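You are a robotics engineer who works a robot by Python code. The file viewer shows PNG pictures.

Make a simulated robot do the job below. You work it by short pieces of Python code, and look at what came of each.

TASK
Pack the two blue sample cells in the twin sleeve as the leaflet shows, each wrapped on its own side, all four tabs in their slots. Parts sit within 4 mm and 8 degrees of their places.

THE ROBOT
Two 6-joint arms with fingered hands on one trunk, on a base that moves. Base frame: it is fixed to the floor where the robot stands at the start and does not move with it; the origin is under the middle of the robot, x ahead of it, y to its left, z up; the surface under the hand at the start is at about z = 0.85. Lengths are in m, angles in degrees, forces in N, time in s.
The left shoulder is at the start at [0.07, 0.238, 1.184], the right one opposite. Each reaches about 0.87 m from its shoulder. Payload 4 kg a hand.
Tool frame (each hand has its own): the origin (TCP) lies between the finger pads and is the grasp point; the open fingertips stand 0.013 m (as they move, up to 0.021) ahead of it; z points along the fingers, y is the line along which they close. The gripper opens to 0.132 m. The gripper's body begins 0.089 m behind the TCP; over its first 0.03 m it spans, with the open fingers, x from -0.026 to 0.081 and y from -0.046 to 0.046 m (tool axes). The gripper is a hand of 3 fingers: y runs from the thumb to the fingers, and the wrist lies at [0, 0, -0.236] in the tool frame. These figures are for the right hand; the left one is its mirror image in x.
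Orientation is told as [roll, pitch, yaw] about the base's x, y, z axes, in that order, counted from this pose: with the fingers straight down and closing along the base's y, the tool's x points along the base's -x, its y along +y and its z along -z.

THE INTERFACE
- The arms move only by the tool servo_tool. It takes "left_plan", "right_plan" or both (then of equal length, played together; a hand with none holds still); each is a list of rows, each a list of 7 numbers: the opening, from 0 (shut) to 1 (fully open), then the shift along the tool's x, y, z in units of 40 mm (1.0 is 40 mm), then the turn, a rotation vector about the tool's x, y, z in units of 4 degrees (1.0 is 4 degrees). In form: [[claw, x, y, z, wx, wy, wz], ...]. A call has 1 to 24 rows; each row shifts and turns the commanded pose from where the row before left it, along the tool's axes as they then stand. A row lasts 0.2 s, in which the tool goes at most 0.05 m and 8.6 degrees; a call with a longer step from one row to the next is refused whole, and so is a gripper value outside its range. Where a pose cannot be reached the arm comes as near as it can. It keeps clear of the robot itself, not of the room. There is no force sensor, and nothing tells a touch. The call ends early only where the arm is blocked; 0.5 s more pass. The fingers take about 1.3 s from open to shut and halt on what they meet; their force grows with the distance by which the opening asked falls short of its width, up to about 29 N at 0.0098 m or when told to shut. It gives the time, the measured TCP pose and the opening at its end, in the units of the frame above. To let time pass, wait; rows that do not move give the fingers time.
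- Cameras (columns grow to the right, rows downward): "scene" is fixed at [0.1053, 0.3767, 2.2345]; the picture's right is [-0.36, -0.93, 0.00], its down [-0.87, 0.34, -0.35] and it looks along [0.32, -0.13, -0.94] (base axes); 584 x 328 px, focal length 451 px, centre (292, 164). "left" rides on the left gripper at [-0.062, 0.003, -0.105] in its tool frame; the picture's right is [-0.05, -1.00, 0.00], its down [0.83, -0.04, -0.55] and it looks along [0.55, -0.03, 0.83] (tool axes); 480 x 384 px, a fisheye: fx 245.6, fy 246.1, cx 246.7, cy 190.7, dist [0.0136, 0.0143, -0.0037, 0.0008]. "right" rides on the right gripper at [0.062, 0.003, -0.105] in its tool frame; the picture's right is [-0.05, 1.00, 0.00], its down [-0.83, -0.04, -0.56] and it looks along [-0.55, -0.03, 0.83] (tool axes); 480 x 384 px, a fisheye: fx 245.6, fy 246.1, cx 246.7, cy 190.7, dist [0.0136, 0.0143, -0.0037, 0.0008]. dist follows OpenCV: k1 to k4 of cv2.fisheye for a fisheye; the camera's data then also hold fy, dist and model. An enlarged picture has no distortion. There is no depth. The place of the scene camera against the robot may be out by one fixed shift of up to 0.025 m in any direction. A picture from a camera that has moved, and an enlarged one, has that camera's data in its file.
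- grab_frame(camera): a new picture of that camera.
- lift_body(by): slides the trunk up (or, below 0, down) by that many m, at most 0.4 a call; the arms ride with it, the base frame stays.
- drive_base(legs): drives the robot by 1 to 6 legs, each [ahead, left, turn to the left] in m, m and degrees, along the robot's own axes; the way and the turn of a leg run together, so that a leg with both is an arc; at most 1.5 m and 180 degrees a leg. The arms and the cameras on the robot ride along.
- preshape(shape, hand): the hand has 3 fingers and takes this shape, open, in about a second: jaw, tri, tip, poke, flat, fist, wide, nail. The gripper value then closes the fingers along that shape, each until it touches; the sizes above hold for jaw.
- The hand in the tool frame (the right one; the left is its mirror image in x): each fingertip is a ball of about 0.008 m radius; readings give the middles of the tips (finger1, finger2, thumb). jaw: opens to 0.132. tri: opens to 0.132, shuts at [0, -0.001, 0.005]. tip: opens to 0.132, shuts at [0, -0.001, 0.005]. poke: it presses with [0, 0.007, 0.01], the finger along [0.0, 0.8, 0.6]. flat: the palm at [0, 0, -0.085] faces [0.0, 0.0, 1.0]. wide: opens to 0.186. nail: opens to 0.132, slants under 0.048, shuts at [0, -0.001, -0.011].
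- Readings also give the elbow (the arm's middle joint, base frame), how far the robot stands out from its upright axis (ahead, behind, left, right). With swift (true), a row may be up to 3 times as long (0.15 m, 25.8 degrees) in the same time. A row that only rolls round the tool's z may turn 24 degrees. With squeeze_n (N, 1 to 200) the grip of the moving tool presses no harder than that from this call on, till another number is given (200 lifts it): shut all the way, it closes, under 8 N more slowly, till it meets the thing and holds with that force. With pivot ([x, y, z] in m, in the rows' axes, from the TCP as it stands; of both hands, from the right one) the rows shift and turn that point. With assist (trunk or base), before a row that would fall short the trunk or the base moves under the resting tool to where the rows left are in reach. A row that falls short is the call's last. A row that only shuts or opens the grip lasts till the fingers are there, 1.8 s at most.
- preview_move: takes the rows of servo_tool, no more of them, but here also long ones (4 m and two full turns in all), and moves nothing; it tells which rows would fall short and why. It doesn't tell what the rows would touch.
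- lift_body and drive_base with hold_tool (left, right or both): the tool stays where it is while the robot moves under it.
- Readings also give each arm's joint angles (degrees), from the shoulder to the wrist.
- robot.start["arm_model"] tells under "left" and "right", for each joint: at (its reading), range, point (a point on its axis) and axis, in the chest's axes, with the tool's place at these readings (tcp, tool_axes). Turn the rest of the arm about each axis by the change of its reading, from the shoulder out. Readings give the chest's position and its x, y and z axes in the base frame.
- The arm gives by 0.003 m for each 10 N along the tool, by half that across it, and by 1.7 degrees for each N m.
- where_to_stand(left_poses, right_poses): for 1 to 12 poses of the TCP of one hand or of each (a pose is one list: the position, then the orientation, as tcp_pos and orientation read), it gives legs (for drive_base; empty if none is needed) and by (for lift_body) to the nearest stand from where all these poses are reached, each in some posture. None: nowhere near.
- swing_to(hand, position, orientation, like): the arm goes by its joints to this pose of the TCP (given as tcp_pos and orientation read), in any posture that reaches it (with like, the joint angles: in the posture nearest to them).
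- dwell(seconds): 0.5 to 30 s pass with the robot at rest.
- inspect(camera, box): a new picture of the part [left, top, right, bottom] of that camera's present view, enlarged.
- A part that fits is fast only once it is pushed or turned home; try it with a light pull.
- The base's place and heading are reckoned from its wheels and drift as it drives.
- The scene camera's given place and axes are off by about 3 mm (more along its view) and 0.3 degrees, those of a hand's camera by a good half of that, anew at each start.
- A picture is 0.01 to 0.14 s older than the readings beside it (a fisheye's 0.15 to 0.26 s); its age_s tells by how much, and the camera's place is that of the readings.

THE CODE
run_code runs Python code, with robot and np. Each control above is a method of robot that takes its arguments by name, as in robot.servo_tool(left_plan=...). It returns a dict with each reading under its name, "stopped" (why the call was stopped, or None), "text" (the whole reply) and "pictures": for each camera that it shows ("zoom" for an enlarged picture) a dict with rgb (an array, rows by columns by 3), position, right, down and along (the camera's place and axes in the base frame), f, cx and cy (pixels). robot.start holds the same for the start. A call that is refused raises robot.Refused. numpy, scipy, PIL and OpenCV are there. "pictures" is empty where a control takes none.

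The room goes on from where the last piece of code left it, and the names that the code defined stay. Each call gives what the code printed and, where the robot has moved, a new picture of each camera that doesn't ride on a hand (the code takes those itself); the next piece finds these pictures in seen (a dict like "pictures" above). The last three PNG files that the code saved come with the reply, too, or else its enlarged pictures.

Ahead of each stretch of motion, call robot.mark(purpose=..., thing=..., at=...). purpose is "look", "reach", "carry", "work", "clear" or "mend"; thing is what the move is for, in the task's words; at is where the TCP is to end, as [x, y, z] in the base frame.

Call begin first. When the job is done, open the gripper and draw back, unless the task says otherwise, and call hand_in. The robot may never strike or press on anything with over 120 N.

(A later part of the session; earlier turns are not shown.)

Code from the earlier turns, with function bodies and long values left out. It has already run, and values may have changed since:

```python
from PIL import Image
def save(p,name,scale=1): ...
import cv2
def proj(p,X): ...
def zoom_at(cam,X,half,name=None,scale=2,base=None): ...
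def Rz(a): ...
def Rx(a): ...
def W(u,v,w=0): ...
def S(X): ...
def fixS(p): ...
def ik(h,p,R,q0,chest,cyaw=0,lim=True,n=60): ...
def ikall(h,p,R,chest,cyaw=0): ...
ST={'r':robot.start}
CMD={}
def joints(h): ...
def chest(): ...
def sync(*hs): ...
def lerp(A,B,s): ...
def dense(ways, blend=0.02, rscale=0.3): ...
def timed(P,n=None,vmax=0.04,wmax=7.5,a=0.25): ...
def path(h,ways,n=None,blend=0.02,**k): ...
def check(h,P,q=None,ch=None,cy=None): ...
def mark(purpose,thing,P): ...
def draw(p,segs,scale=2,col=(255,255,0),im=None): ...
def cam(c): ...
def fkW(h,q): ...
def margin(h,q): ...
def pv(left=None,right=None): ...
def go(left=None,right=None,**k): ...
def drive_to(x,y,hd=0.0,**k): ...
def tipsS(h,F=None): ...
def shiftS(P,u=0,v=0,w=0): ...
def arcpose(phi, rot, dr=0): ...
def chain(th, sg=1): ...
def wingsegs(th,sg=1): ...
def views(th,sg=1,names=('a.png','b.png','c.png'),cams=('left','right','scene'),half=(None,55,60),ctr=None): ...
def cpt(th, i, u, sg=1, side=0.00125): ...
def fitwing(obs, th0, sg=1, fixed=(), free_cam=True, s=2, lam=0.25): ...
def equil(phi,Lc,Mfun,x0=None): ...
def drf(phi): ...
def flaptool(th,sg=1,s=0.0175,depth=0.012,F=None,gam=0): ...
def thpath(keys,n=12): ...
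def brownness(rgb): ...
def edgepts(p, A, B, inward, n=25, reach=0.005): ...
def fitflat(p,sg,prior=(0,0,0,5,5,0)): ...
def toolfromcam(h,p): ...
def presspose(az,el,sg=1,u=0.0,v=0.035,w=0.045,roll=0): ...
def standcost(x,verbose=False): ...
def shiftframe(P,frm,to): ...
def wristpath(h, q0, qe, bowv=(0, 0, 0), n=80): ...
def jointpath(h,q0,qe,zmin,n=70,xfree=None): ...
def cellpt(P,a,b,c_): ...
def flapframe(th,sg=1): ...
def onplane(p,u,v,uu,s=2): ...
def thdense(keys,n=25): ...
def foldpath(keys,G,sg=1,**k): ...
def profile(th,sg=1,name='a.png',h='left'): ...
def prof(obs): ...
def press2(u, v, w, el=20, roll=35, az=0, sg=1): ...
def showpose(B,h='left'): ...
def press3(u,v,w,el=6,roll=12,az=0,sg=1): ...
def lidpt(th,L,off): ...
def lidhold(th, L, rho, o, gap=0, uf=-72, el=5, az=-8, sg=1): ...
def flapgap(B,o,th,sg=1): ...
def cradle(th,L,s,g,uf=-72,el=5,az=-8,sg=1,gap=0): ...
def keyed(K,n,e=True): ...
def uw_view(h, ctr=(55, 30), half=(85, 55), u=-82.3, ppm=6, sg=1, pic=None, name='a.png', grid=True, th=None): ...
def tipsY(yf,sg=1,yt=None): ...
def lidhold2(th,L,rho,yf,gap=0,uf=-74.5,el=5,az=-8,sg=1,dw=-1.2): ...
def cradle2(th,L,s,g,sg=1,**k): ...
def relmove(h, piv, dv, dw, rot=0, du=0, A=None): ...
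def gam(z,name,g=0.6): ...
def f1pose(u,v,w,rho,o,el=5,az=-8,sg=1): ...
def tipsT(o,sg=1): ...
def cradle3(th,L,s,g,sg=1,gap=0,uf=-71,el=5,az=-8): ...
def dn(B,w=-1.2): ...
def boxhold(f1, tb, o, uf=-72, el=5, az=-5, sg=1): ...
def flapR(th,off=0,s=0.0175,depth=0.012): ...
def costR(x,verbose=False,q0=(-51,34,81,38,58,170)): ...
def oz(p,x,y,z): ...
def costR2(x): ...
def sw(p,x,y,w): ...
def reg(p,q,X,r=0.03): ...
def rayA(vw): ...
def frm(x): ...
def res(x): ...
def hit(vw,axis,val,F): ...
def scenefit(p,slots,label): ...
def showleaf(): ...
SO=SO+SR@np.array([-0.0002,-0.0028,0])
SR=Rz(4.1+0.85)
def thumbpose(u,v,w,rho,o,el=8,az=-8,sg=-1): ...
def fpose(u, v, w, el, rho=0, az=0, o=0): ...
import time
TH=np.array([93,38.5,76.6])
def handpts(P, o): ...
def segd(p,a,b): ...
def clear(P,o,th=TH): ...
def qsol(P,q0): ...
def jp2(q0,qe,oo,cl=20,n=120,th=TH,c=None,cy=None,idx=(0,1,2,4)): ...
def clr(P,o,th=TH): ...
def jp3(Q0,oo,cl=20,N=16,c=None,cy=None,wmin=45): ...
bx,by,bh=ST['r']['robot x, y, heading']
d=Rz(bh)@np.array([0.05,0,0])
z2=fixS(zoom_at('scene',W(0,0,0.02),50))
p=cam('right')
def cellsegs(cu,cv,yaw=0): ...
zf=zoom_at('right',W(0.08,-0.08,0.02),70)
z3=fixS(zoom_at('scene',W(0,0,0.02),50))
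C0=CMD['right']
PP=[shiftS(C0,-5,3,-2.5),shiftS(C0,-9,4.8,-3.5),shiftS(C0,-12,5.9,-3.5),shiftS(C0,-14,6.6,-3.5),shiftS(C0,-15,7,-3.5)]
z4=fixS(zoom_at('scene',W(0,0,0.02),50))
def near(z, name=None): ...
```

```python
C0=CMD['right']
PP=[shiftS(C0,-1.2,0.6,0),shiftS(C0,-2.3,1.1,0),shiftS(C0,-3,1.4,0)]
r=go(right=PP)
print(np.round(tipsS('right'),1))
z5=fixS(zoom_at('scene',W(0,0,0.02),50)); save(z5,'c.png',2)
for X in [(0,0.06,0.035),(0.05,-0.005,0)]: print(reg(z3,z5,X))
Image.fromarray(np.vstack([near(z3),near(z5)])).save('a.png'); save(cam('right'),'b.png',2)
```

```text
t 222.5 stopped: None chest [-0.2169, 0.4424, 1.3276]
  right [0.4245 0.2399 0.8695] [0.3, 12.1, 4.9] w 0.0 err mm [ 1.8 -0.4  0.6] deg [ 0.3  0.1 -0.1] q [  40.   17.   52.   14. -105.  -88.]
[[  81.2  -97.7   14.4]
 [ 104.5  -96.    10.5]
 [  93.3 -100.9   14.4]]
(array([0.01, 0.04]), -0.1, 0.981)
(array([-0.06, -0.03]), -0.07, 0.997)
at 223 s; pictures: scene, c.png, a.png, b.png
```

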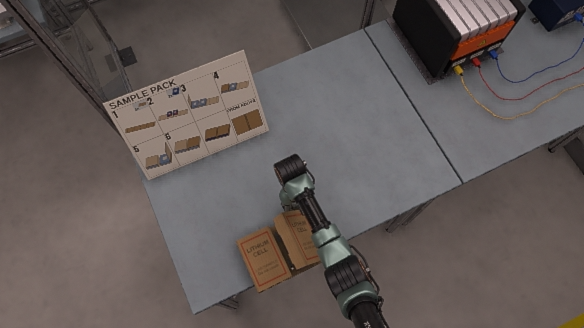

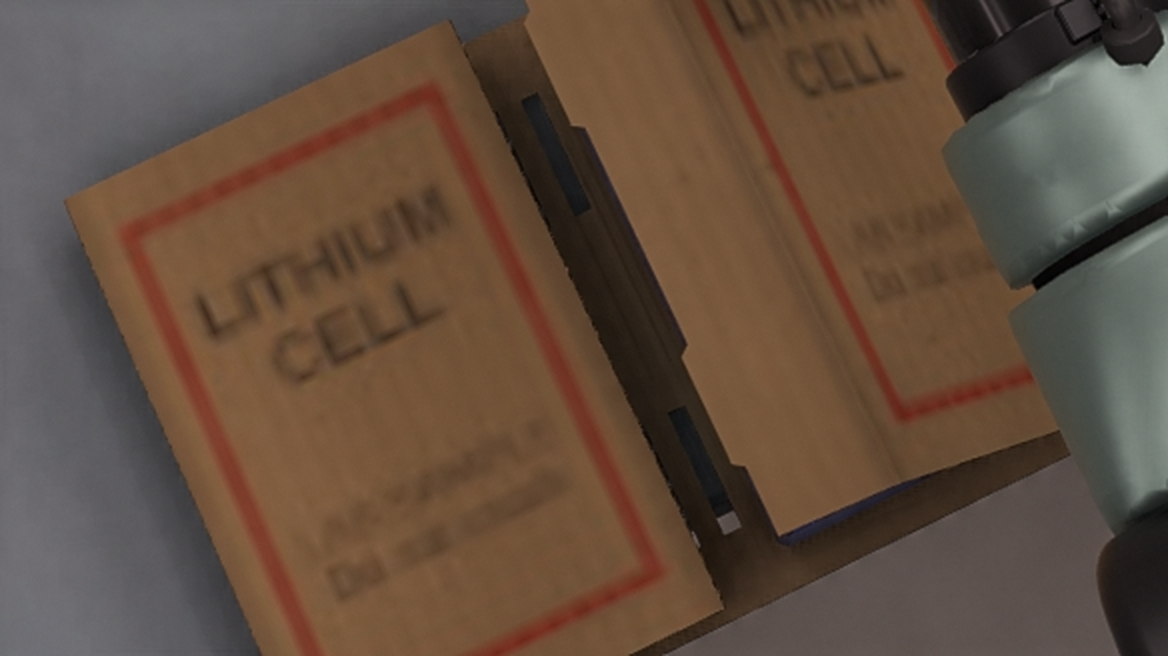

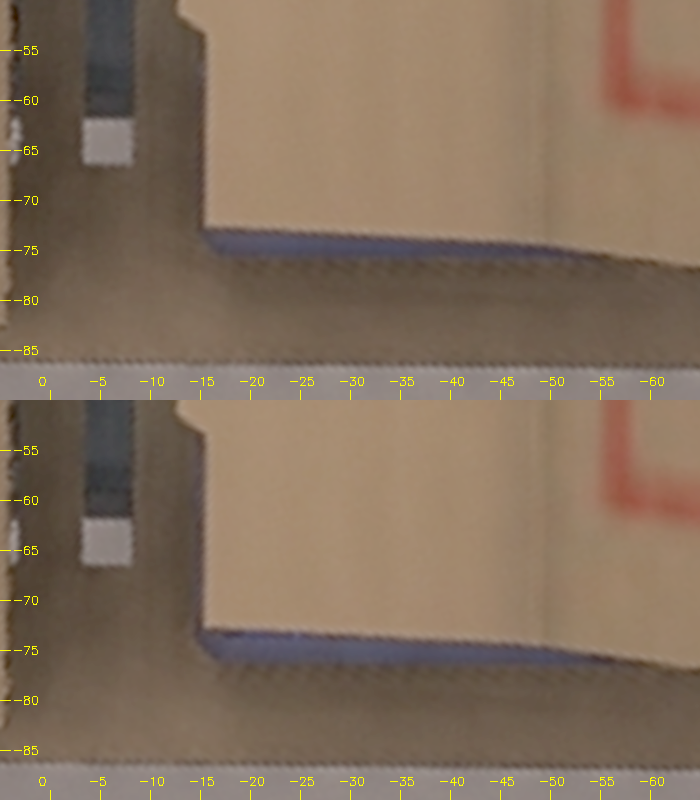

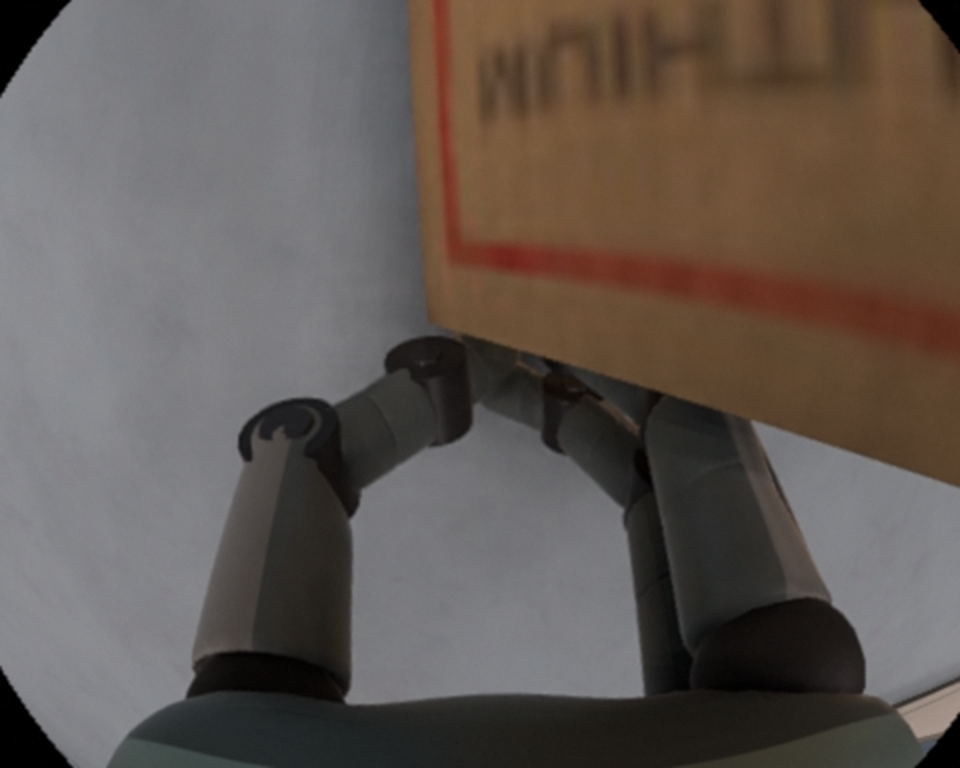

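```python
C0=CMD['right']
PP=[shiftS(C0,-1.0,0.7,0),shiftS(C0,-1.9,1.4,0)]
r=go(right=PP)
print(np.round(tipsS('right'),1))
z6=fixS(zoom_at('scene',W(0,0,0.02),50)); save(z6,'c.png',2)
for X in [(0,0.06,0.035),(0.05,-0.005,0)]: print(reg(z3,z6,X))
Image.fromarray(np.vstack([near(z3),near(z6)])).save('a.png'); save(cam('right'),'b.png',2)
```

```text
t 223.2 stopped: None chest [-0.217, 0.4424, 1.3276]
  right [0.4219 0.2412 0.8682] [0.3, 11.9, 5.0] w 0.0 err mm [ 1.3 -0.3 -0.7] deg [ 0.3 -0.1 -0. ] q [  39.   17.   54.   14. -106.  -88.]
[[ 78.7 -96.2  13. ]
 [102.  -94.5   9.2]
 [ 90.9 -99.4  13.1]]
(array([0.02, 0.03]), -0.07, 0.987)
(array([-0.06, -0.02]), -0.09, 0.997)
at 223 s; pictures: scene, c.png, a.png, b.png
```

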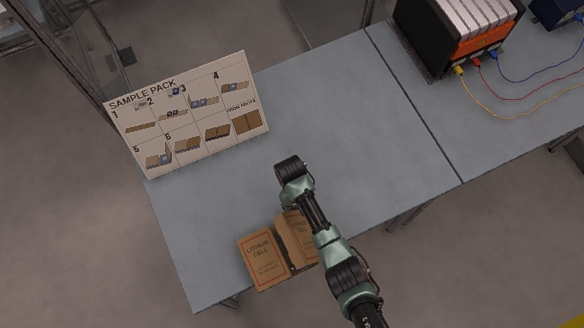

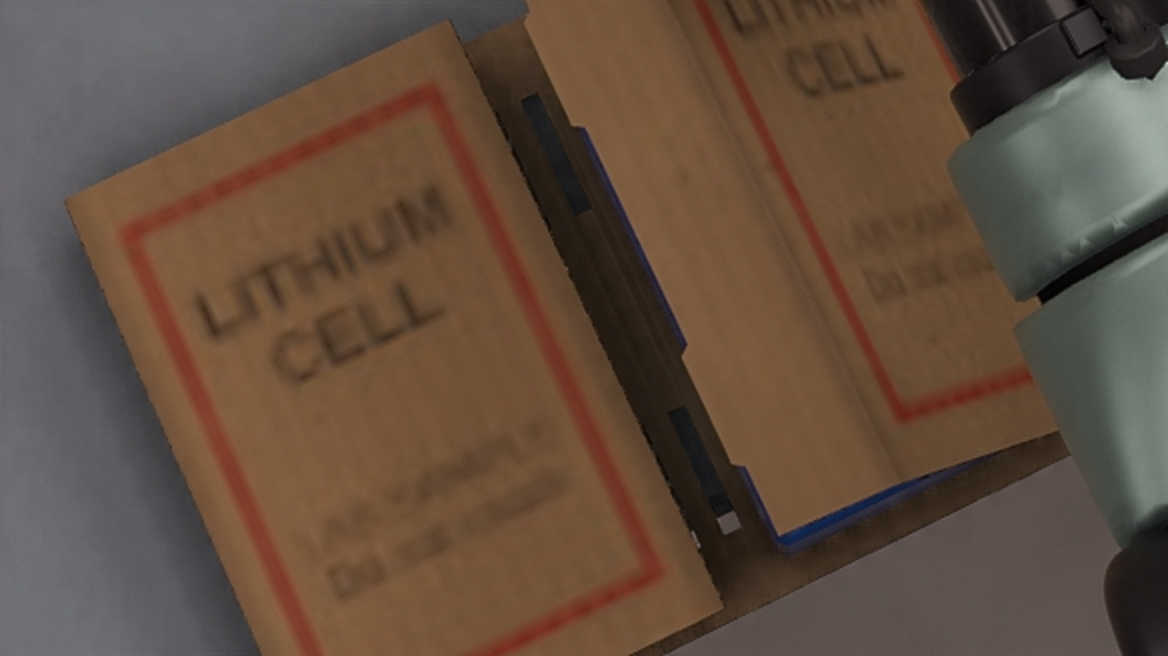

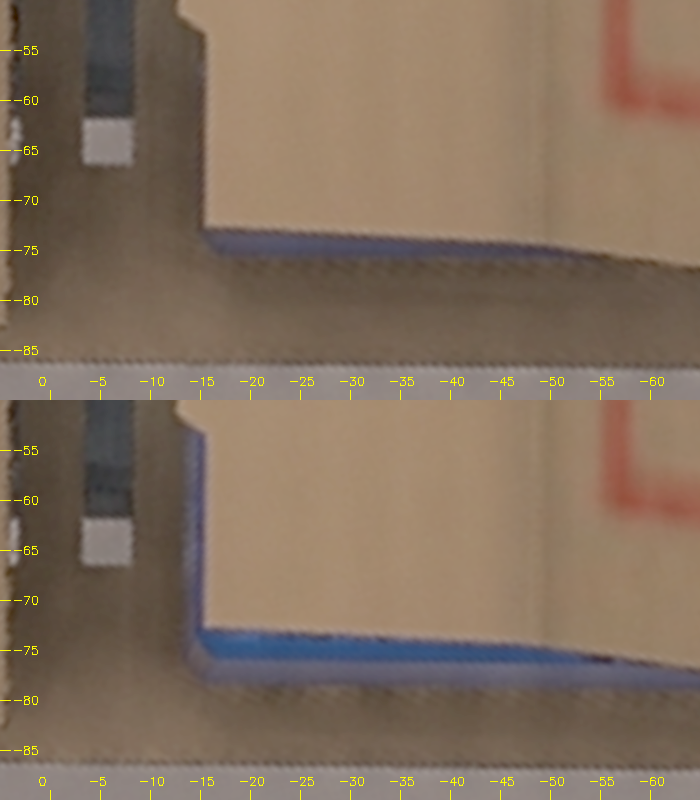

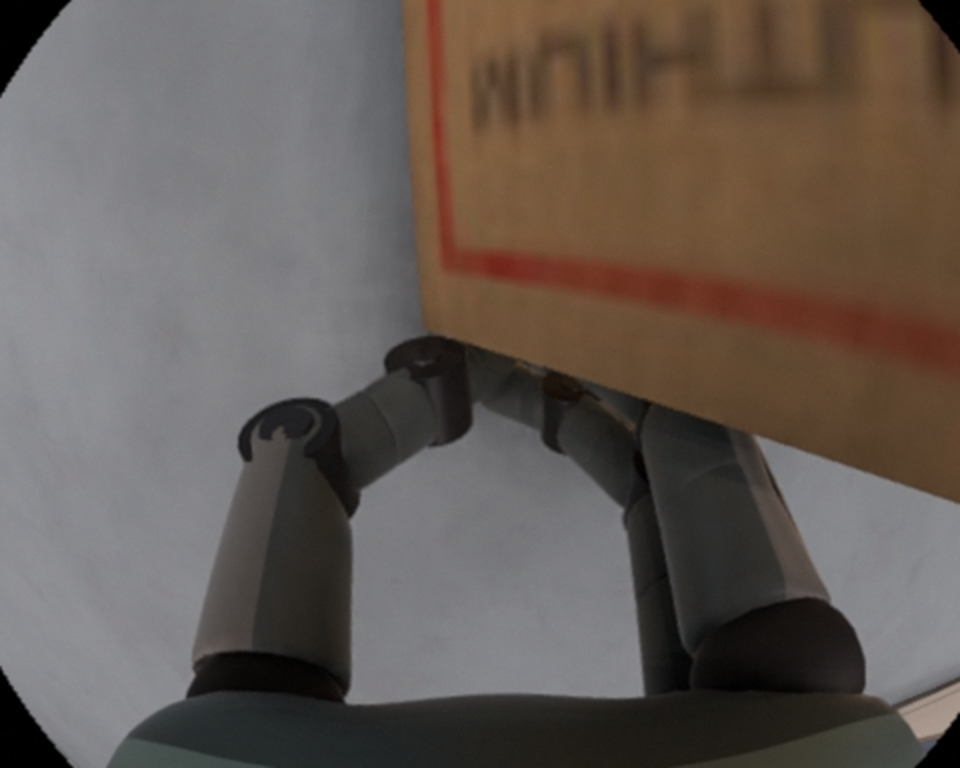

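```python
from scipy.optimize import brentq
def Rfrom(T,F,o,phi):
    # orientation (sleeve axes) with the thumb at T and the finger away from the camera at F; phi turns about that line
    t=tipsT(o,-1)*1000; a=t[1]-t[2]; a/=np.linalg.norm(a); b=np.array([0,0,1.])-a*a[2]; b/=np.linalg.norm(b)
    A=np.array(F,float)-T; A/=np.linalg.norm(A); B=np.array([1.,0,0])-A*A[0]; B/=np.linalg.norm(B); C=np.cross(A,B); B=B*np.cos(np.radians(phi))+C*np.sin(np.radians(phi))
    return np.c_[A,B,np.cross(A,B)]@np.c_[a,b,np.cross(a,b)].T
def tpose(T,Rs,o): R=SR@Rs; return W(*(np.array(T)/1000))-R@tipsT(o,-1)[2],R
c,cy=chest()
T0=np.array([-87.3,-1,15]); F0=np.array([-70,-48,43])
for phi in (-30,-20,-10,0,10,20,30):
    Rs=Rfrom(T0,F0,0.3,phi); P=tpose(T0,Rs,0.3); cp=S(P[0]+P[1]@np.array([.062,.003,-.105]))*1000
    P2=tpose([-78,-20,115],Rx(45)@Rs,0.3)
    print(phi,'z',np.round(Rs[:,2],2),'x',np.round(Rs[:,0],2),'cam',np.round(cp),[(np.round(q).tolist(),round(margin('right',q))) for q,m in ikall('right',*P,c,cy)])
    print('      start',[(np.round(q).tolist(),round(margin('right',q))) for q,m in ikall('right',*P2,c,cy)])
```

```text
-30 z [ 0.83 -0.05 -0.55] x [0.41 0.73 0.55] cam [-141.   28.  129.] [([-38.0, -7.0, 126.0, -23.0, -34.0, 62.0], 2), ([-38.0, -7.0, 126.0, 157.0, 34.0, -118.0], 2)]
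      start [([-50.0, 55.0, 134.0, -33.0, -25.0, 168.0], 2), ([-50.0, 55.0, 134.0, 147.0, 25.0, -12.0], 5)]
-20 z [ 0.9   0.05 -0.43] x [0.26 0.73 0.63] cam [-159.   17.  121.] [([-41.0, -0.0, 122.0, -25.0, -19.0, 72.0], 9), ([-41.0, -0.0, 122.0, 155.0, 19.0, -108.0], 5)]
      start [([-49.0, 40.0, 129.0, -63.0, -15.0, -175.0], -1), ([-49.0, 40.0, 129.0, 117.0, 15.0, 5.0], 8)]
-10 z [ 0.94  0.15 -0.29] x [0.1  0.71 0.7 ] cam [-174.    5.  111.] [([-42.0, 6.0, 116.0, -71.0, -6.0, 124.0], 12), ([-42.0, 6.0, 116.0, 109.0, 6.0, -56.0], 12)]
      start [([-47.0, 28.0, 122.0, 58.0, 15.0, 55.0], 10), ([-47.0, 28.0, 122.0, -122.0, -15.0, -125.0], 10)]
0 z [ 0.96  0.24 -0.15] x [-0.06  0.67  0.74] cam [-187.   -8.   97.] [([-41.0, 10.0, 109.0, 13.0, 14.0, 43.0], 12), ([-41.0, 10.0, 109.0, -167.0, -14.0, -137.0], -1)]
      start [([-44.0, 20.0, 114.0, 27.0, 25.0, 81.0], 11), ([-44.0, 20.0, 114.0, -153.0, -25.0, -99.0], 6)]
10 z [0.94 0.33 0.01] x [-0.22  0.62  0.75] cam [-196.  -21.   82.] [([-38.0, 12.0, 100.0, 1.0, 29.0, 57.0], 14)]
      start [([-39.0, 14.0, 105.0, 16.0, 38.0, 88.0], 13), ([-39.0, 14.0, 105.0, -164.0, -38.0, -92.0], 0)]
20 z [0.9  0.4  0.16] x [-0.38  0.56  0.74] cam [-202.  -33.   64.] [([-33.0, 13.0, 89.0, -4.0, 45.0, 63.0], 16)]
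      start [([-34.0, 10.0, 95.0, 12.0, 52.0, 90.0], 16), ([-34.0, 10.0, 95.0, -168.0, -52.0, -90.0], -2)]
30 z [0.83 0.47 0.3 ] x [-0.53  0.48  0.7 ] cam [-205.  -45.   46.] [([-27.0, 14.0, 77.0, -7.0, 61.0, 66.0], 20)]
      start [([-27.0, 7.0, 84.0, 10.0, 66.0, 91.0], 16), ([-27.0, 7.0, 84.0, -170.0, -66.0, -89.0], -3)]
at 223 s; pictures: none, as the robot has not moved
```

```python
def flappt(th,s,psi,gap=0):
    # middle of a tip ball that touches the right flap's outer face (psi=90) or its near outer corner, s mm from crease 3
    c_=chain(th,1)*1000; a=np.radians(np.sum(th)); d=np.array([np.cos(a),np.sin(a)]); n=np.array([d[1],-d[0]]); ps=np.radians(min(psi,90))
    q=c_[2]+s*d+(1.25+8*np.sin(ps)+gap)*n; return np.array([-(82.3-3*s/34.1)-8*np.cos(ps)+max(0,psi-90)*0.14,-q[0],q[1]])
def liddist(th,X):
    c_=chain(th,1)*1000; a=np.radians(th[0]+th[1]); d=np.array([np.cos(a),np.sin(a)]); n=np.array([d[1],-d[0]]); e=np.array([-X[1],X[2]])-c_[1]; return e@d,e@n-9.25
def hold(th,s,psi,Rs,o=0.3,gt=0,gf=0):
    T=flappt(th,s,psi,gt); t=tipsT(o,-1)*1000
    al=brentq(lambda a:liddist(th,T+Rx(a)@Rs@(t[1]-t[2]))[1]-gf,-20,80); F=T+Rx(al)@Rs@(t[1]-t[2])
    return tpose(T,Rx(al)@Rs,o),np.round(np.r_[al,T,F,liddist(th,F)[0]],1)
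Rs=Rfrom(T0,F0,0.3,-25)
keys=[((93,38.5,76.6),28,120),((93,47,90),26,120),((93,62,104),22,110),((93,68,106),20,70),((93,72,105),19,35),((93,78,99),19,32),((93,83.5,94),19,32)]
KP=[]
for th,s,psi in keys:
    P,info=hold(th,s,psi,Rs); KP.append(P); print(th,info,np.round(chain(th,-1)[-1]*1000,1))
for da,dl,dz in [(0,0,0),(-.05,0,0),(-.1,0,0),(-.05,0,-.05),(-.1,0,-.05),(-.1,0,-.1),(-.05,-.05,0),(-.1,-.05,-.05),(-.1,0.05,-.05),(-.15,0,-.1)]:
    cc=c+Rz(cy)@np.array([da,dl,dz]); q=np.array([-38,-7,126,-23,-34,62.]); out=[]
    for P in KP[::-1]:
        q,e=ik('right',*P,q,cc,cy,lim=False); out.append(q)
    out=np.array(out); print(da,dl,dz,'end',np.round(out[0]),'start',np.round(out[-1]),'margin',round(min(margin('right',q) for q in out)),'q5',np.round(out[:,4].max()))
```

```text
(93, 38.5, 76.6) [ 40.4 -75.6 -11.  108.3 -58.3 -65.   99.2  78.6] [-7.4 95.9]
(93, 47, 90) [ 30.7 -75.8  -5.4  88.2 -58.5 -60.1  88.3  73.1] [-5.3 73.7]
(93, 62, 104) [ 18.9 -77.6  -1.1  59.  -60.3 -54.6  70.3  65.6] [-7.3 42.5]
(93, 68, 106) [ 15.4 -83.3  -0.4  49.1 -66.  -53.1  63.6  63.5] [-8.3 31.6]
(93, 72, 105) [ 13.6 -87.2  -2.2  42.6 -69.9 -54.5  58.7  60.1] [-8.  24.5]
(93, 78, 99) [  7.9 -87.4  -0.3  31.7 -70.1 -50.7  53.   61.7] [-5.7 13.6]
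(93, 83.5, 94) [  2.8 -87.4   0.7  21.6 -70.1 -47.6  47.3  63.2] [-5.   3.6]
0 0 0 end [-40.  -2. 126. -20. -27.  67.] start [-47.  39. 132. -27. -20. 146.] margin 6 q5 -20.0
-0.05 0 0 end [-30.  -2. 121. -18. -32.  65.] start [-35.  33. 127.  -1. -23. 118.] margin 8 q5 -23.0
-0.1 0 0 end [-21.  -2. 115. -17. -35.  64.] start [-24.  27. 121.  13. -27. 100.] margin 8 q5 -27.0
-0.05 0 -0.05 end [-30.  -2. 130. -14. -40.  60.] start [-36.  46. 136.  -9. -31. 136.] margin 4 q5 -31.0
-0.1 0 -0.05 end [-21.  -2. 124. -14. -44.  59.] start [-23.  35. 129.  10. -34. 111.] margin 7 q5 -34.0
-0.1 0 -0.1 end [-18.  -3. 131. -12. -53.  56.] start [-22.  46. 136.   8. -41. 124.] margin 4 q5 -41.0
-0.05 -0.05 0 end [-31. -17. 120. -18. -28.  50.] start [-33.  13. 129.  11. -28.  88.] margin -8 q5 -28.0
-0.1 -0.05 -0.05 end [-21. -19. 123. -18. -39.  47.] start [-21.  14. 131.  12. -41.  90.] margin -9 q5 -39.0
-0.1 0.05 -0.05 end [-21.  15. 123.  -9. -45.  73.] start [-29.  56. 126.  -3. -26. 142.] margin 9 q5 -26.0
-0.15 0 -0.1 end [ -9.  -2. 123. -12. -55.  57.] start [-10.  33. 128.  18. -45. 104.] margin 7 q5 -45.0
at 223 s; pictures: none, as the robot has not moved
```

```python
Pst,info=hold((93,38.5,76.6),27,125,Rs,gt=7,gf=7); print(info)
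Ppre=shiftS(Pst,-12,-6,24)
qs,e=ik('right',*Ppre,[-47,39,132,-27,-20,146],c,cy); print(np.round(qs),e,margin('right',qs))
C0=CMD['right']; B1=shiftS(C0,14,-6,3); B2=shiftS(C0,22,-22,40)
qb2,e=ik('right',*B2,joints('right'),c,cy); print(np.round(qb2),e,margin('right',qb2),clear(B1,0),clear(B2,0))
t0=time.time()
qm1=qb2*0.66+qs*0.34; qm2=qb2*0.33+qs*0.67
for q in (qm1,qm2): print(np.round(S(fkW('right',q)[0])*1000))
D2=jp3([qb2,qm1,qm2,qs],lambda s:min(0.3,s*0.5),N=14,cl=22,wmin=55)
D=dense([C0,B1,D2[0]],0.008)+D2[1:]+[lerp(D2[-1],Pst,s) for s in np.linspace(0.05,1,20)]
PP=timed(D,None,wmax=8.0,a=0.12); n=len(PP)
oo=np.interp(np.arange(n),[0,8,n-8,n-1],[0,0,0.3,0.3])
for P,o in zip(PP,oo): print(np.round(S(P[0])*1000),round(o,2),clear(P,o),np.round(P[1][:,2]@SR,2))
Q=check('right',PP); print(np.round(Q[::2])); pv(right=PP); print(time.time()-t0)
```

```text
[ 34.2 -75.   -8.6 115.  -57.7 -63.2 111.7  89.1]
[-51.  51. 141. -32. -33. 153.] 3.4533800364130944e-06 1.6544506164994743
[  46.   19.   48.   13. -107.  -90.] 1.868449724961648e-06 7.536652013492102 (np.float64(5.0), 'table', 9) (np.float64(10.9), 'R', 0)
[  89. -286.    9.]
[  52. -254.   71.]
[ 94. -98.  17.] 0.0 (np.float64(1.4), 'R', 7) [-0.21 -0.   -0.98]
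[ 105. -105.   26.] 0.0 (np.float64(6.6), 'R', 0) [-0.21 -0.   -0.98]
[ 112. -118.   56.] 0.0 (np.float64(11.0), 'R', 0) [-0.21  0.   -0.98]
[ 118. -113.   61.] 0.0 (np.float64(16.1), 'R', 0) [-0.14  0.02 -0.99]
[ 122. -108.   66.] 0.0 (np.float64(20.8), 'R', 0) [-0.06  0.04 -1.  ]
[ 125. -104.   71.] 0.0 (np.float64(24.4), 'R', 0) [ 0.02  0.05 -1.  ]
[126. -99.  76.] 0.0 (np.float64(27.0), 'R', 0) [ 0.09  0.06 -0.99]
[125. -95.  82.] 0.0 (np.float64(28.6), 'R', 0) [ 0.17  0.06 -0.98]
[124. -91.  88.] 0.0 (np.float64(29.1), 'R', 0) [ 0.25  0.06 -0.97]
[121. -88.  94.] 0.02 (np.float64(29.7), 'R', 0) [ 0.33  0.06 -0.94]
[117. -86. 101.] 0.05 (np.float64(27.3), 'R', 19) [ 0.4   0.06 -0.91]
[112. -84. 108.] 0.08 (np.float64(24.7), 'R', 18) [ 0.48  0.06 -0.88]
[106. -82. 116.] 0.1 (np.float64(22.5), 'R', 18) [ 0.54  0.06 -0.84]
[ 98. -81. 123.] 0.12 (np.float64(21.7), 'R', 18) [ 0.61  0.06 -0.79]
[ 89. -80. 131.] 0.15 (np.float64(23.0), 'R', 18) [ 0.66  0.06 -0.75]
[ 80. -79. 139.] 0.18 (np.float64(24.6), 'R', 18) [ 0.71  0.07 -0.7 ]
[ 69. -79. 147.] 0.2 (np.float64(23.8), 'R', 21) [ 0.76  0.07 -0.65]
[ 58. -78. 155.] 0.22 (np.float64(22.6), 'R', 21) [ 0.79  0.08 -0.6 ]
[ 45. -77. 162.] 0.25 (np.float64(21.7), 'R', 21) [ 0.83  0.09 -0.56]
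[ 32. -74. 166.] 0.27 (np.float64(21.2), 'R', 21) [ 0.85  0.11 -0.52]
[ 18. -70. 167.] 0.3 (np.float64(20.6), 'R', 21) [ 0.87  0.14 -0.48]
[  2. -65. 164.] 0.3 (np.float64(21.4), 'R', 21) [ 0.88  0.17 -0.45]
[-15. -59. 159.] 0.3 (np.float64(20.6), 'R', 18) [ 0.88  0.21 -0.43]
[-36. -52. 153.] 0.3 (np.float64(20.3), 'R', 18) [ 0.88  0.24 -0.41]
[-61. -46. 147.] 0.3 (np.float64(22.0), 'R', 18) [ 0.87  0.27 -0.4 ]
[-78. -41. 140.] 0.3 (np.float64(21.0), 'R', 18) [ 0.87  0.28 -0.41]
[-70. -37. 125.] 0.3 (np.float64(9.0), 'R', 18) [ 0.87  0.28 -0.41]
[-68. -36. 121.] 0.3 (np.float64(6.0), 'R', 18) [ 0.87  0.28 -0.41]
right n 28 min margin 2 at 25 [-50.  48. 140. -30. -32. 148.] end [-45.  38. 136. -19. -27. 131.] max dq 14.0 err 0.0000
[[  41.   17.   51.   13. -105.  -88.]
 [  46.   19.   48.   13. -107.  -90.]
 [  40.   20.   61.   18. -106.  -73.]
 [  33.   22.   74.   22. -102.  -56.]
 [  25.   23.   87.   24.  -97.  -39.]
 [  18.   26.   98.   24.  -91.  -21.]
 [  10.   28.  108.   23.  -83.   -3.]
 [   1.   32.  117.   20.  -75.   17.]
 [  -8.   36.  124.   16.  -66.   38.]
 [ -17.   43.  130.    9.  -57.   64.]
 [ -27.   49.  135.   -0.  -48.   91.]
 [ -37.   51.  137.  -13.  -40.  118.]
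 [ -47.   51.  139.  -27.  -34.  144.]
 [ -46.   39.  136.  -21.  -28.  134.]]
right every row is in reach
8.048043012619019
at 223 s; pictures: scene
```

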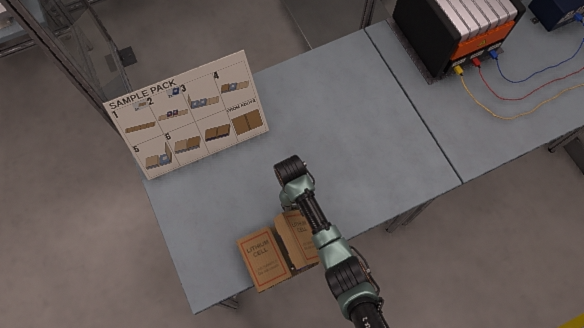

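```python
Ppre=shiftS(Pst,0,-5,20)
qs,e=ik('right',*Ppre,[-47,39,132,-27,-20,146],c,cy)
D2=jp3([qb2,qb2*0.66+qs*0.34,qb2*0.33+qs*0.67,qs],lambda s:min(0.3,s*0.5),N=14,cl=20,wmin=55)
D=dense([shiftS(C0,6,-1,1),B1,D2[0]],0.008)+D2[1:]+[lerp(D2[-1],Pst,s) for s in np.linspace(0.05,1,20)]
PP=[shiftS(C0,6,-1,1)]+timed(D,None,wmax=8.0,a=0.10); n=len(PP)
oo=np.interp(np.arange(n),[0,8,n-8,n-1],[0,0,0.3,0.3])
cl=[clear(P,o)[0] for P,o in zip(PP,oo)]; print(np.round(cl))
Q=check('right',PP)
if pv(right=PP) and min(cl[2:-2])>8:
    mark('reach','right lid and flap',PP[-1]); r=go(right=PP,ro=oo)
    print(np.round(tipsS('right'),1))
    o=views(TH,-1,names=('a.png','b.png'),cams=('right','scene'),half=(None,50),ctr=W(0,0,0.02))
```

```text
[ 3.  5.  3. 14. 18. 20. 20. 20. 19. 19. 20. 22. 24. 27. 25. 23. 21. 20. 19. 19. 19. 19. 19. 20. 11.  6.]
right n 26 min margin 3 at 23 [-46.  49. 138. -23. -32. 142.] end [-45.  38. 136. -19. -27. 131.] max dq 14.0 err 0.0000
right every row is in reach
at 223 s; pictures: scene
```

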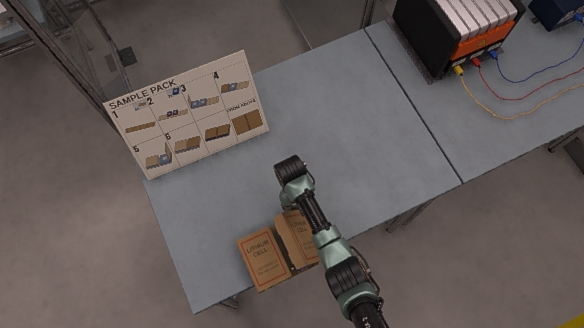

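```python
B1=shiftS(C0,22,-3,6)
i0=12
D=dense([shiftS(C0,7,-1,1),B1,D2[i0]],0.010)+D2[i0+1:]+[lerp(D2[-1],Pst,s) for s in np.linspace(0.05,1,20)]
PP=[shiftS(C0,7,-1,1)]+timed(D,None,wmax=8.0,a=0.10); n=len(PP)
oo=np.interp(np.arange(n),[0,8,n-8,n-1],[0,0,0.3,0.3])
cl=[clear(P,o)[0] for P,o in zip(PP,oo)]; print(np.round(cl)); print([np.round(S(P[0])*1000).tolist() for P in PP[:6]])
Q=check('right',PP)
if pv(right=PP) and min(cl[2:-2])>8:
    mark('reach','right lid and flap',PP[-1]); r=go(right=PP,ro=oo)
    print(np.round(tipsS('right'),1))
    o=views(TH,-1,names=('a.png','b.png'),cams=('right','scene'),half=(None,50),ctr=W(0,0,0.02))
```

```text
[ 3.  5. 11. 13. 20. 20. 20. 19. 19. 20. 22. 24. 28. 26. 23. 21. 20. 19. 19. 19. 19. 19. 20. 11.  6.]
[[97.0, -97.0, 17.0], [103.0, -98.0, 19.0], [112.0, -104.0, 37.0], [113.0, -113.0, 63.0], [112.0, -115.0, 79.0], [108.0, -112.0, 88.0]]
right n 25 min margin 3 at 22 [-46.  49. 138. -23. -32. 142.] end [-45.  38. 136. -19. -27. 131.] max dq 14.0 err 0.0000
right every row is in reach
t 229.9 stopped: None chest [-0.2192, 0.4426, 1.3276]
  right [0.2575 0.2883 0.9749] [19.1, 64.5, -136.3] w 0.0383 err mm [-0.5  0.3  1.3] deg [ 0.1  0.  -0.2] q [-46.  38. 136. -21. -27. 133.]
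[[-49.4 -56.6 133.6]
 [-58.  -62.9 113.3]
 [-75.5  -8.5 116.3]]
at 230 s; pictures: scene, a.png, b.png
```

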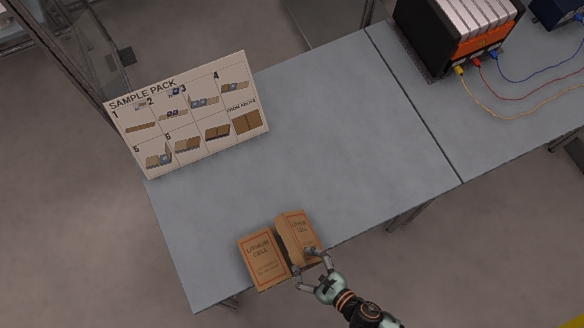

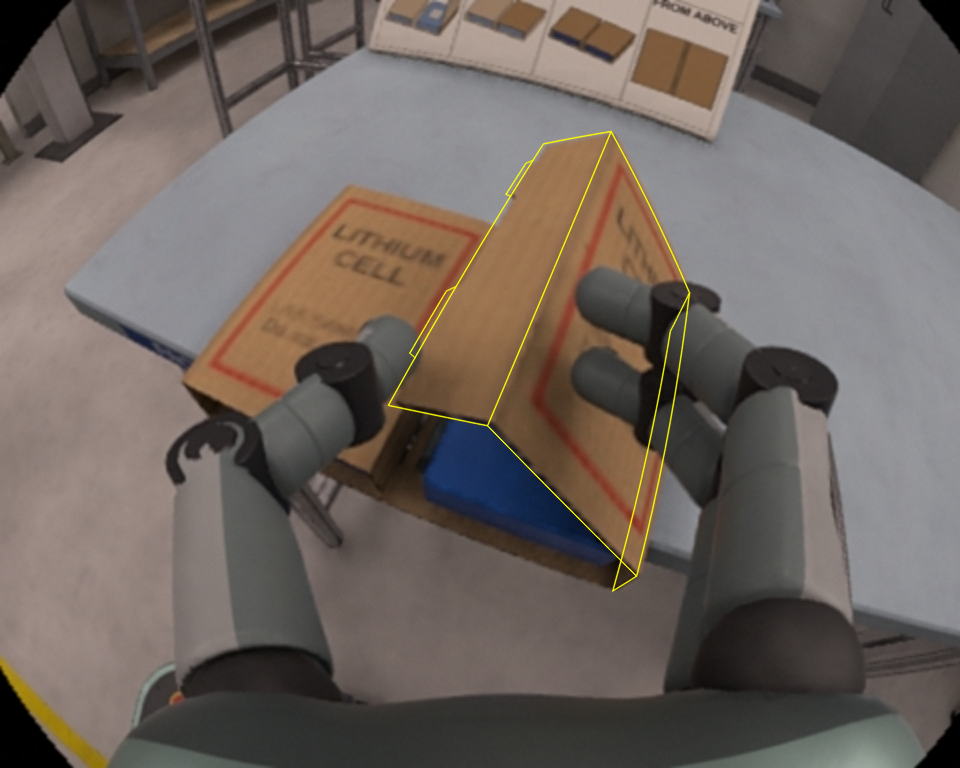

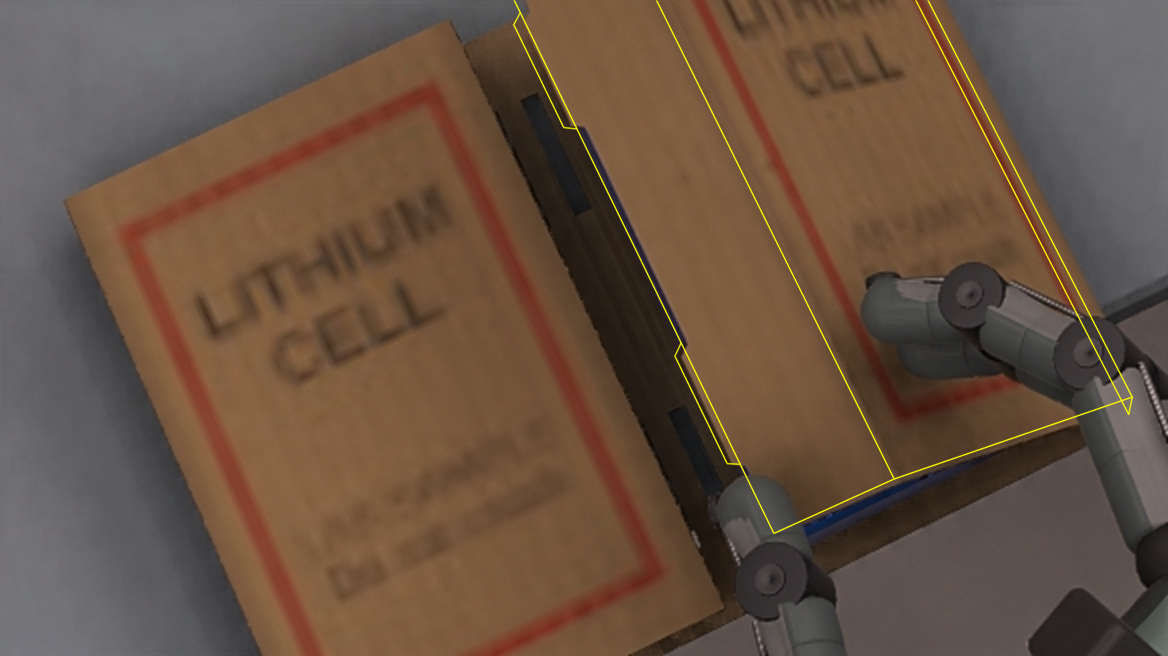

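```python
K=np.array([[38.5,76.6,26,125],[47,90,25,122],[55,99,23,118],[62,104,22,112]])
PP=[hold((93,38.5,76.6),26.5,125,Rs,gt=2.5,gf=3)[0]]
for k in keyed(K,8): 
    P,info=hold((93,k[0],k[1]),k[2],k[3],Rs); PP.append(P); print(np.round(k,1),info)
Q=check('right',PP)
if pv(right=PP):
    mark('work','right lid and flap',PP[-1]); r=go(right=PP)
    print(np.round(tipsS('right'),1))
    th=np.array([93,62,104.])
    o=views(th,-1,names=('a.png','b.png'),cams=('right','scene'),half=(None,50),ctr=W(0,0,0.02))
    f=uw_view('right',ctr=(50,35),half=(80,50),sg=-1,name='c.png',th=th)
```

```text
[ 40.1  79.6  25.9 124.6] [ 40.5 -75.2 -11.1 105.1 -57.9 -65.   95.9  75.9]
[ 42.4  83.3  25.7 123.8] [ 37.4 -75.3  -9.1  99.6 -58.  -63.4  93.3  74.8]
[ 45.2  87.6  25.3 122.7] [ 34.  -75.5  -7.   92.9 -58.2 -61.7  89.9  73.2]
[ 48.5  92.   24.7 121.4] [ 30.5 -75.7  -5.3  85.6 -58.4 -60.   85.9  71.4]
[ 52.1  96.2  23.7 119.7] [ 27.5 -76.1  -3.9  78.3 -58.8 -58.6  81.4  69.3]
[ 55.7  99.6  22.9 117.5] [ 24.5 -76.4  -2.8  71.2 -59.1 -57.1  77.2  67.6]
[ 59.2 102.2  22.3 114.7] [ 21.4 -76.9  -1.7  64.5 -59.6 -55.7  73.4  66.4]
[ 62. 104.  22. 112.] [ 18.9 -77.3  -1.1  59.  -60.  -54.6  70.3  65.6]
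right n 9 min margin 6 at 0 [-46.  40. 133. -25. -22. 143.] end [-40.  14. 130.  -9. -28.  87.] max dq 11.0 err 0.0000
right every row is in reach
t 232.2 stopped: None chest [-0.219, 0.4434, 1.3269]
  right [0.254  0.2987 0.9249] [39.8, 52.9, -118.5] w 0.0409 err mm [-0.8  0.9  0.2] deg [-0.3 -0.3 -0.2] q [-41.  14. 130. -10. -28.  88.]
[[-52.1 -42.   88.9]
 [-59.9 -55.   71.4]
 [-78.2   1.4  58. ]]
at 232 s; pictures: scene, a.png, b.png, c.png
```

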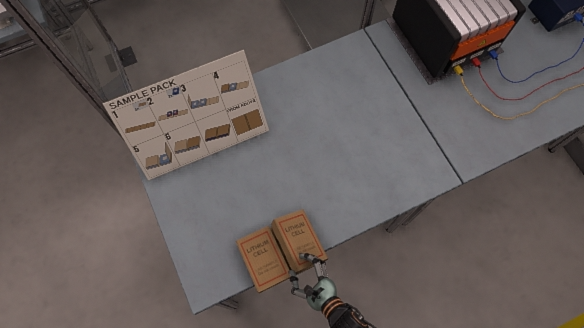

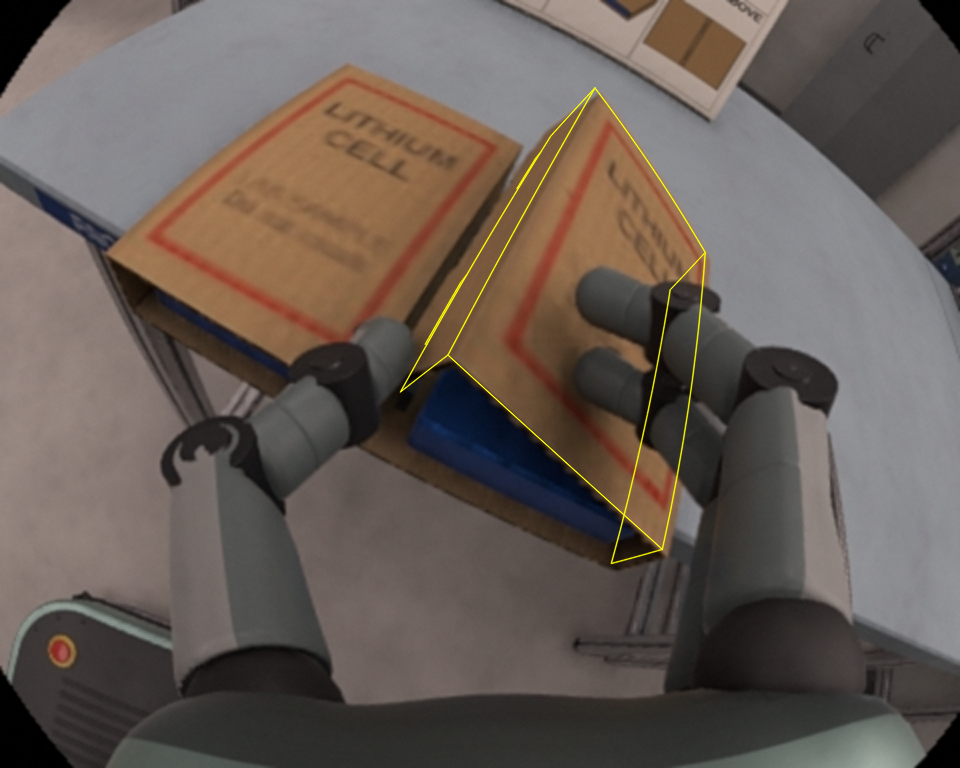

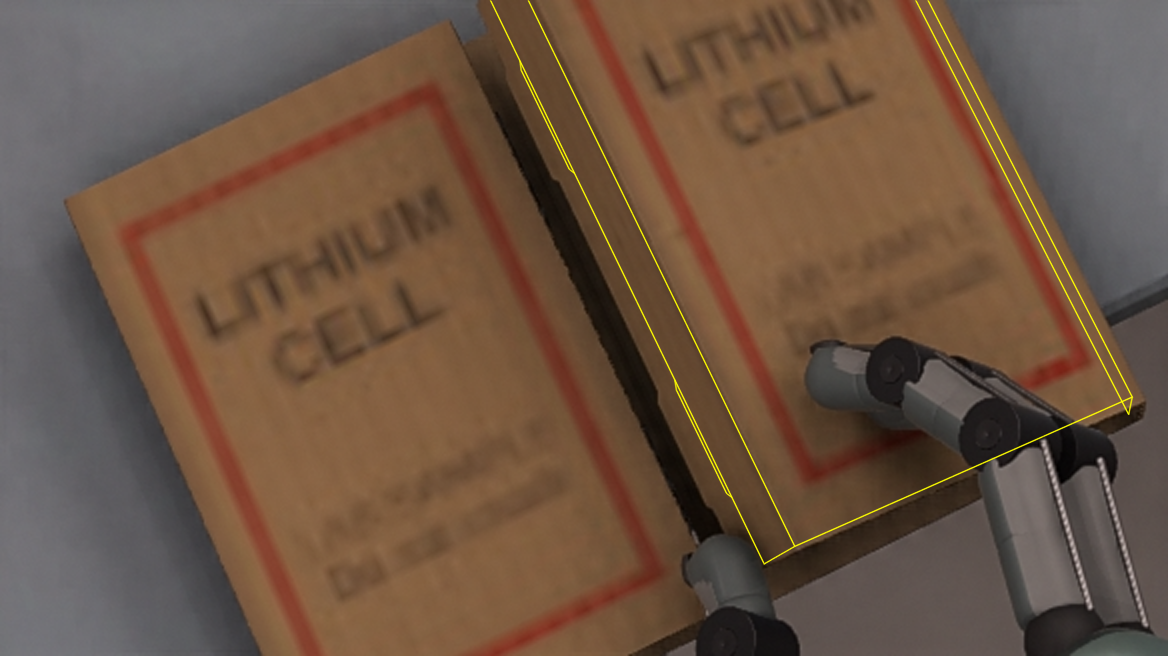

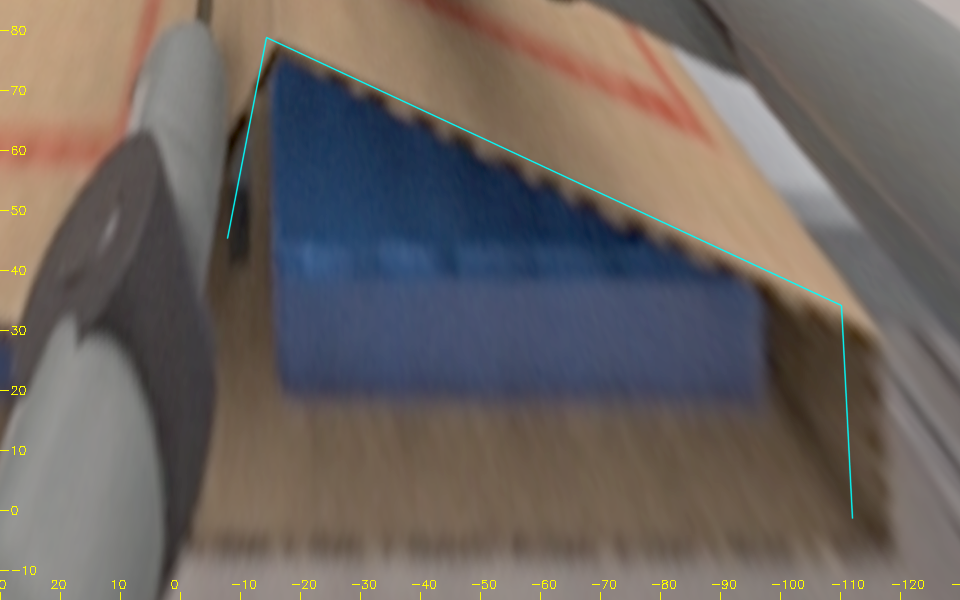

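```python
za=zoom_at('right',W(-0.075,-0.005,0.05),45); im=draw(za,wingsegs(th,-1)); Image.fromarray((255*(im/255.)**0.6).astype(np.uint8)).save('a.png')
zb=fixS(zoom_at('scene',W(-0.05,-0.0,0.05),22)); im=draw(zb,wingsegs(th,-1)); Image.fromarray((255*(im/255.)**0.6).astype(np.uint8)).save('b.png')
print(ST['r']['right_fingertips'], S(za['position'])*1000)
for X in [(0,0.06,0.035)]: print(reg(z6,o[1],X))
```

```text
[[0.0113, 0.028, 0.0061], [-0.0118, 0.0295, 0.0053], [-0.0002, -0.0302, 0.0045]] [-140.6216  -12.7065  170.5   ]
(array([0.  , 0.01]), 0.05, 0.971)
at 232 s; pictures: a.png, b.png
```

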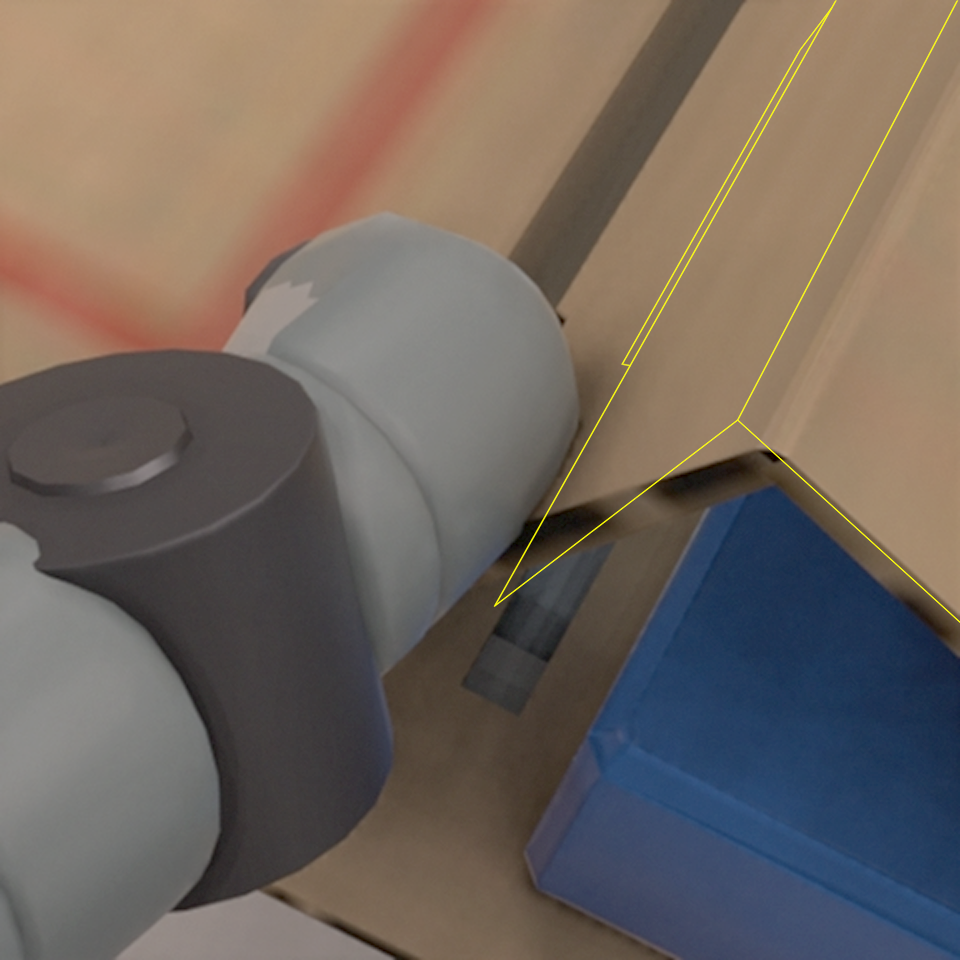

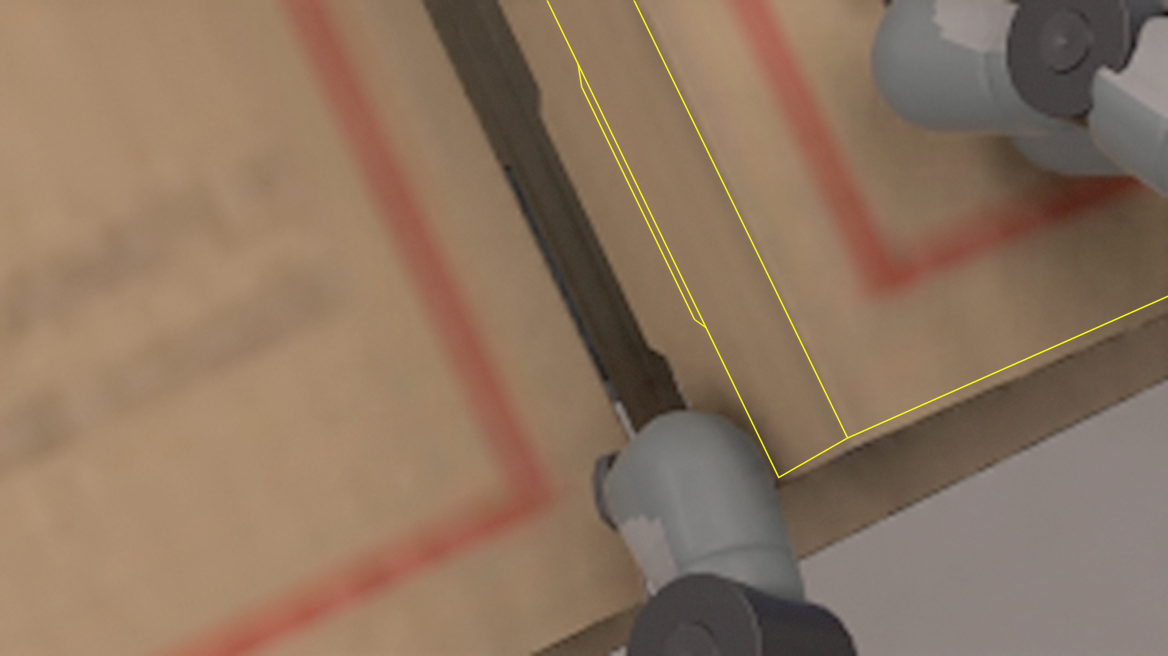

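```python
print('scene slot (earlier picture)',sw(z6,716,519,0),sw(z6,733,511,0),sw(z6,668,412,0),sw(z6,686,404,0),sw(z6,521,99,0),sw(z6,538,92,0))
print('scene thumb',sw(zb,686,478,58),'tab',sw(zb,541,112,44),sw(zb,647,350,44),'edge',sw(zb,778,478,60),sw(zb,847,437,77),'left lid edge',sw(zb,425,0,35),sw(zb,610,390,35))
print('hand slot',sw(za,462,684,0),sw(za,518,716,0),'left lid edge',sw(za,512,258,35),sw(za,683,0,35),'tab edge',sw(za,563,312,44),sw(za,745,0,44),'base edge',sw(za,262,890,0),sw(za,400,958,0))
print('hand cell',sw(za,527,855,2),sw(za,706,508,24.5),sw(za,589,736,24.5))
T=tipsS('right')[2]; print(T,proj(za,W(*(T/1000)))*2, za['f'])
print('hinge3',onplane(za,770,458,-0.0823),onplane(za,770,458,-0.085))
print(SO,S(zb['position'])*1000)
```

```text
scene slot (earlier picture) [-59.1  -4.4   0. ] [-59.2  -9.2   0. ] [-29.2  -5.3   0. ] [-29.4 -10.3   0. ] [61.3 -6.3  0. ] [ 61.  -11.2   0. ]
scene thumb [-76.2   2.1  58. ] tab [-31.7  -1.8  44. ] [-60.4  -0.9  44. ] edge [-80.9  -6.8  60. ] [-82.  -14.4  77. ] left lid edge [-13.5   3.9  35. ] [-61.4   4.2  35. ]
hand slot [-64.   -6.8   0. ] [-64.2 -11.5   0. ] left lid edge [-51.6   2.5  35. ] [-25.8   1.8  35. ] tab edge [-59.2  -2.7  44. ] [-30.8  -2.6  44. ] base edge [-84.7  -1.7   0. ] [-84.6 -12.3   0. ]
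hand cell [-74.4 -16.8   2. ] [-55.2 -16.2  24.5] [-74.2 -16.3  24.5]
[-78.2133   1.425   57.9942] [385.9985 404.3515] 1234.9
hinge3 [-82.3    -16.402   77.3809] [-85.     -16.2309  81.6919]
[0.3228 0.3296 0.853 ] [-216.4641   70.8399 1375.8754]
at 232 s; pictures: none, as the robot has not moved
```

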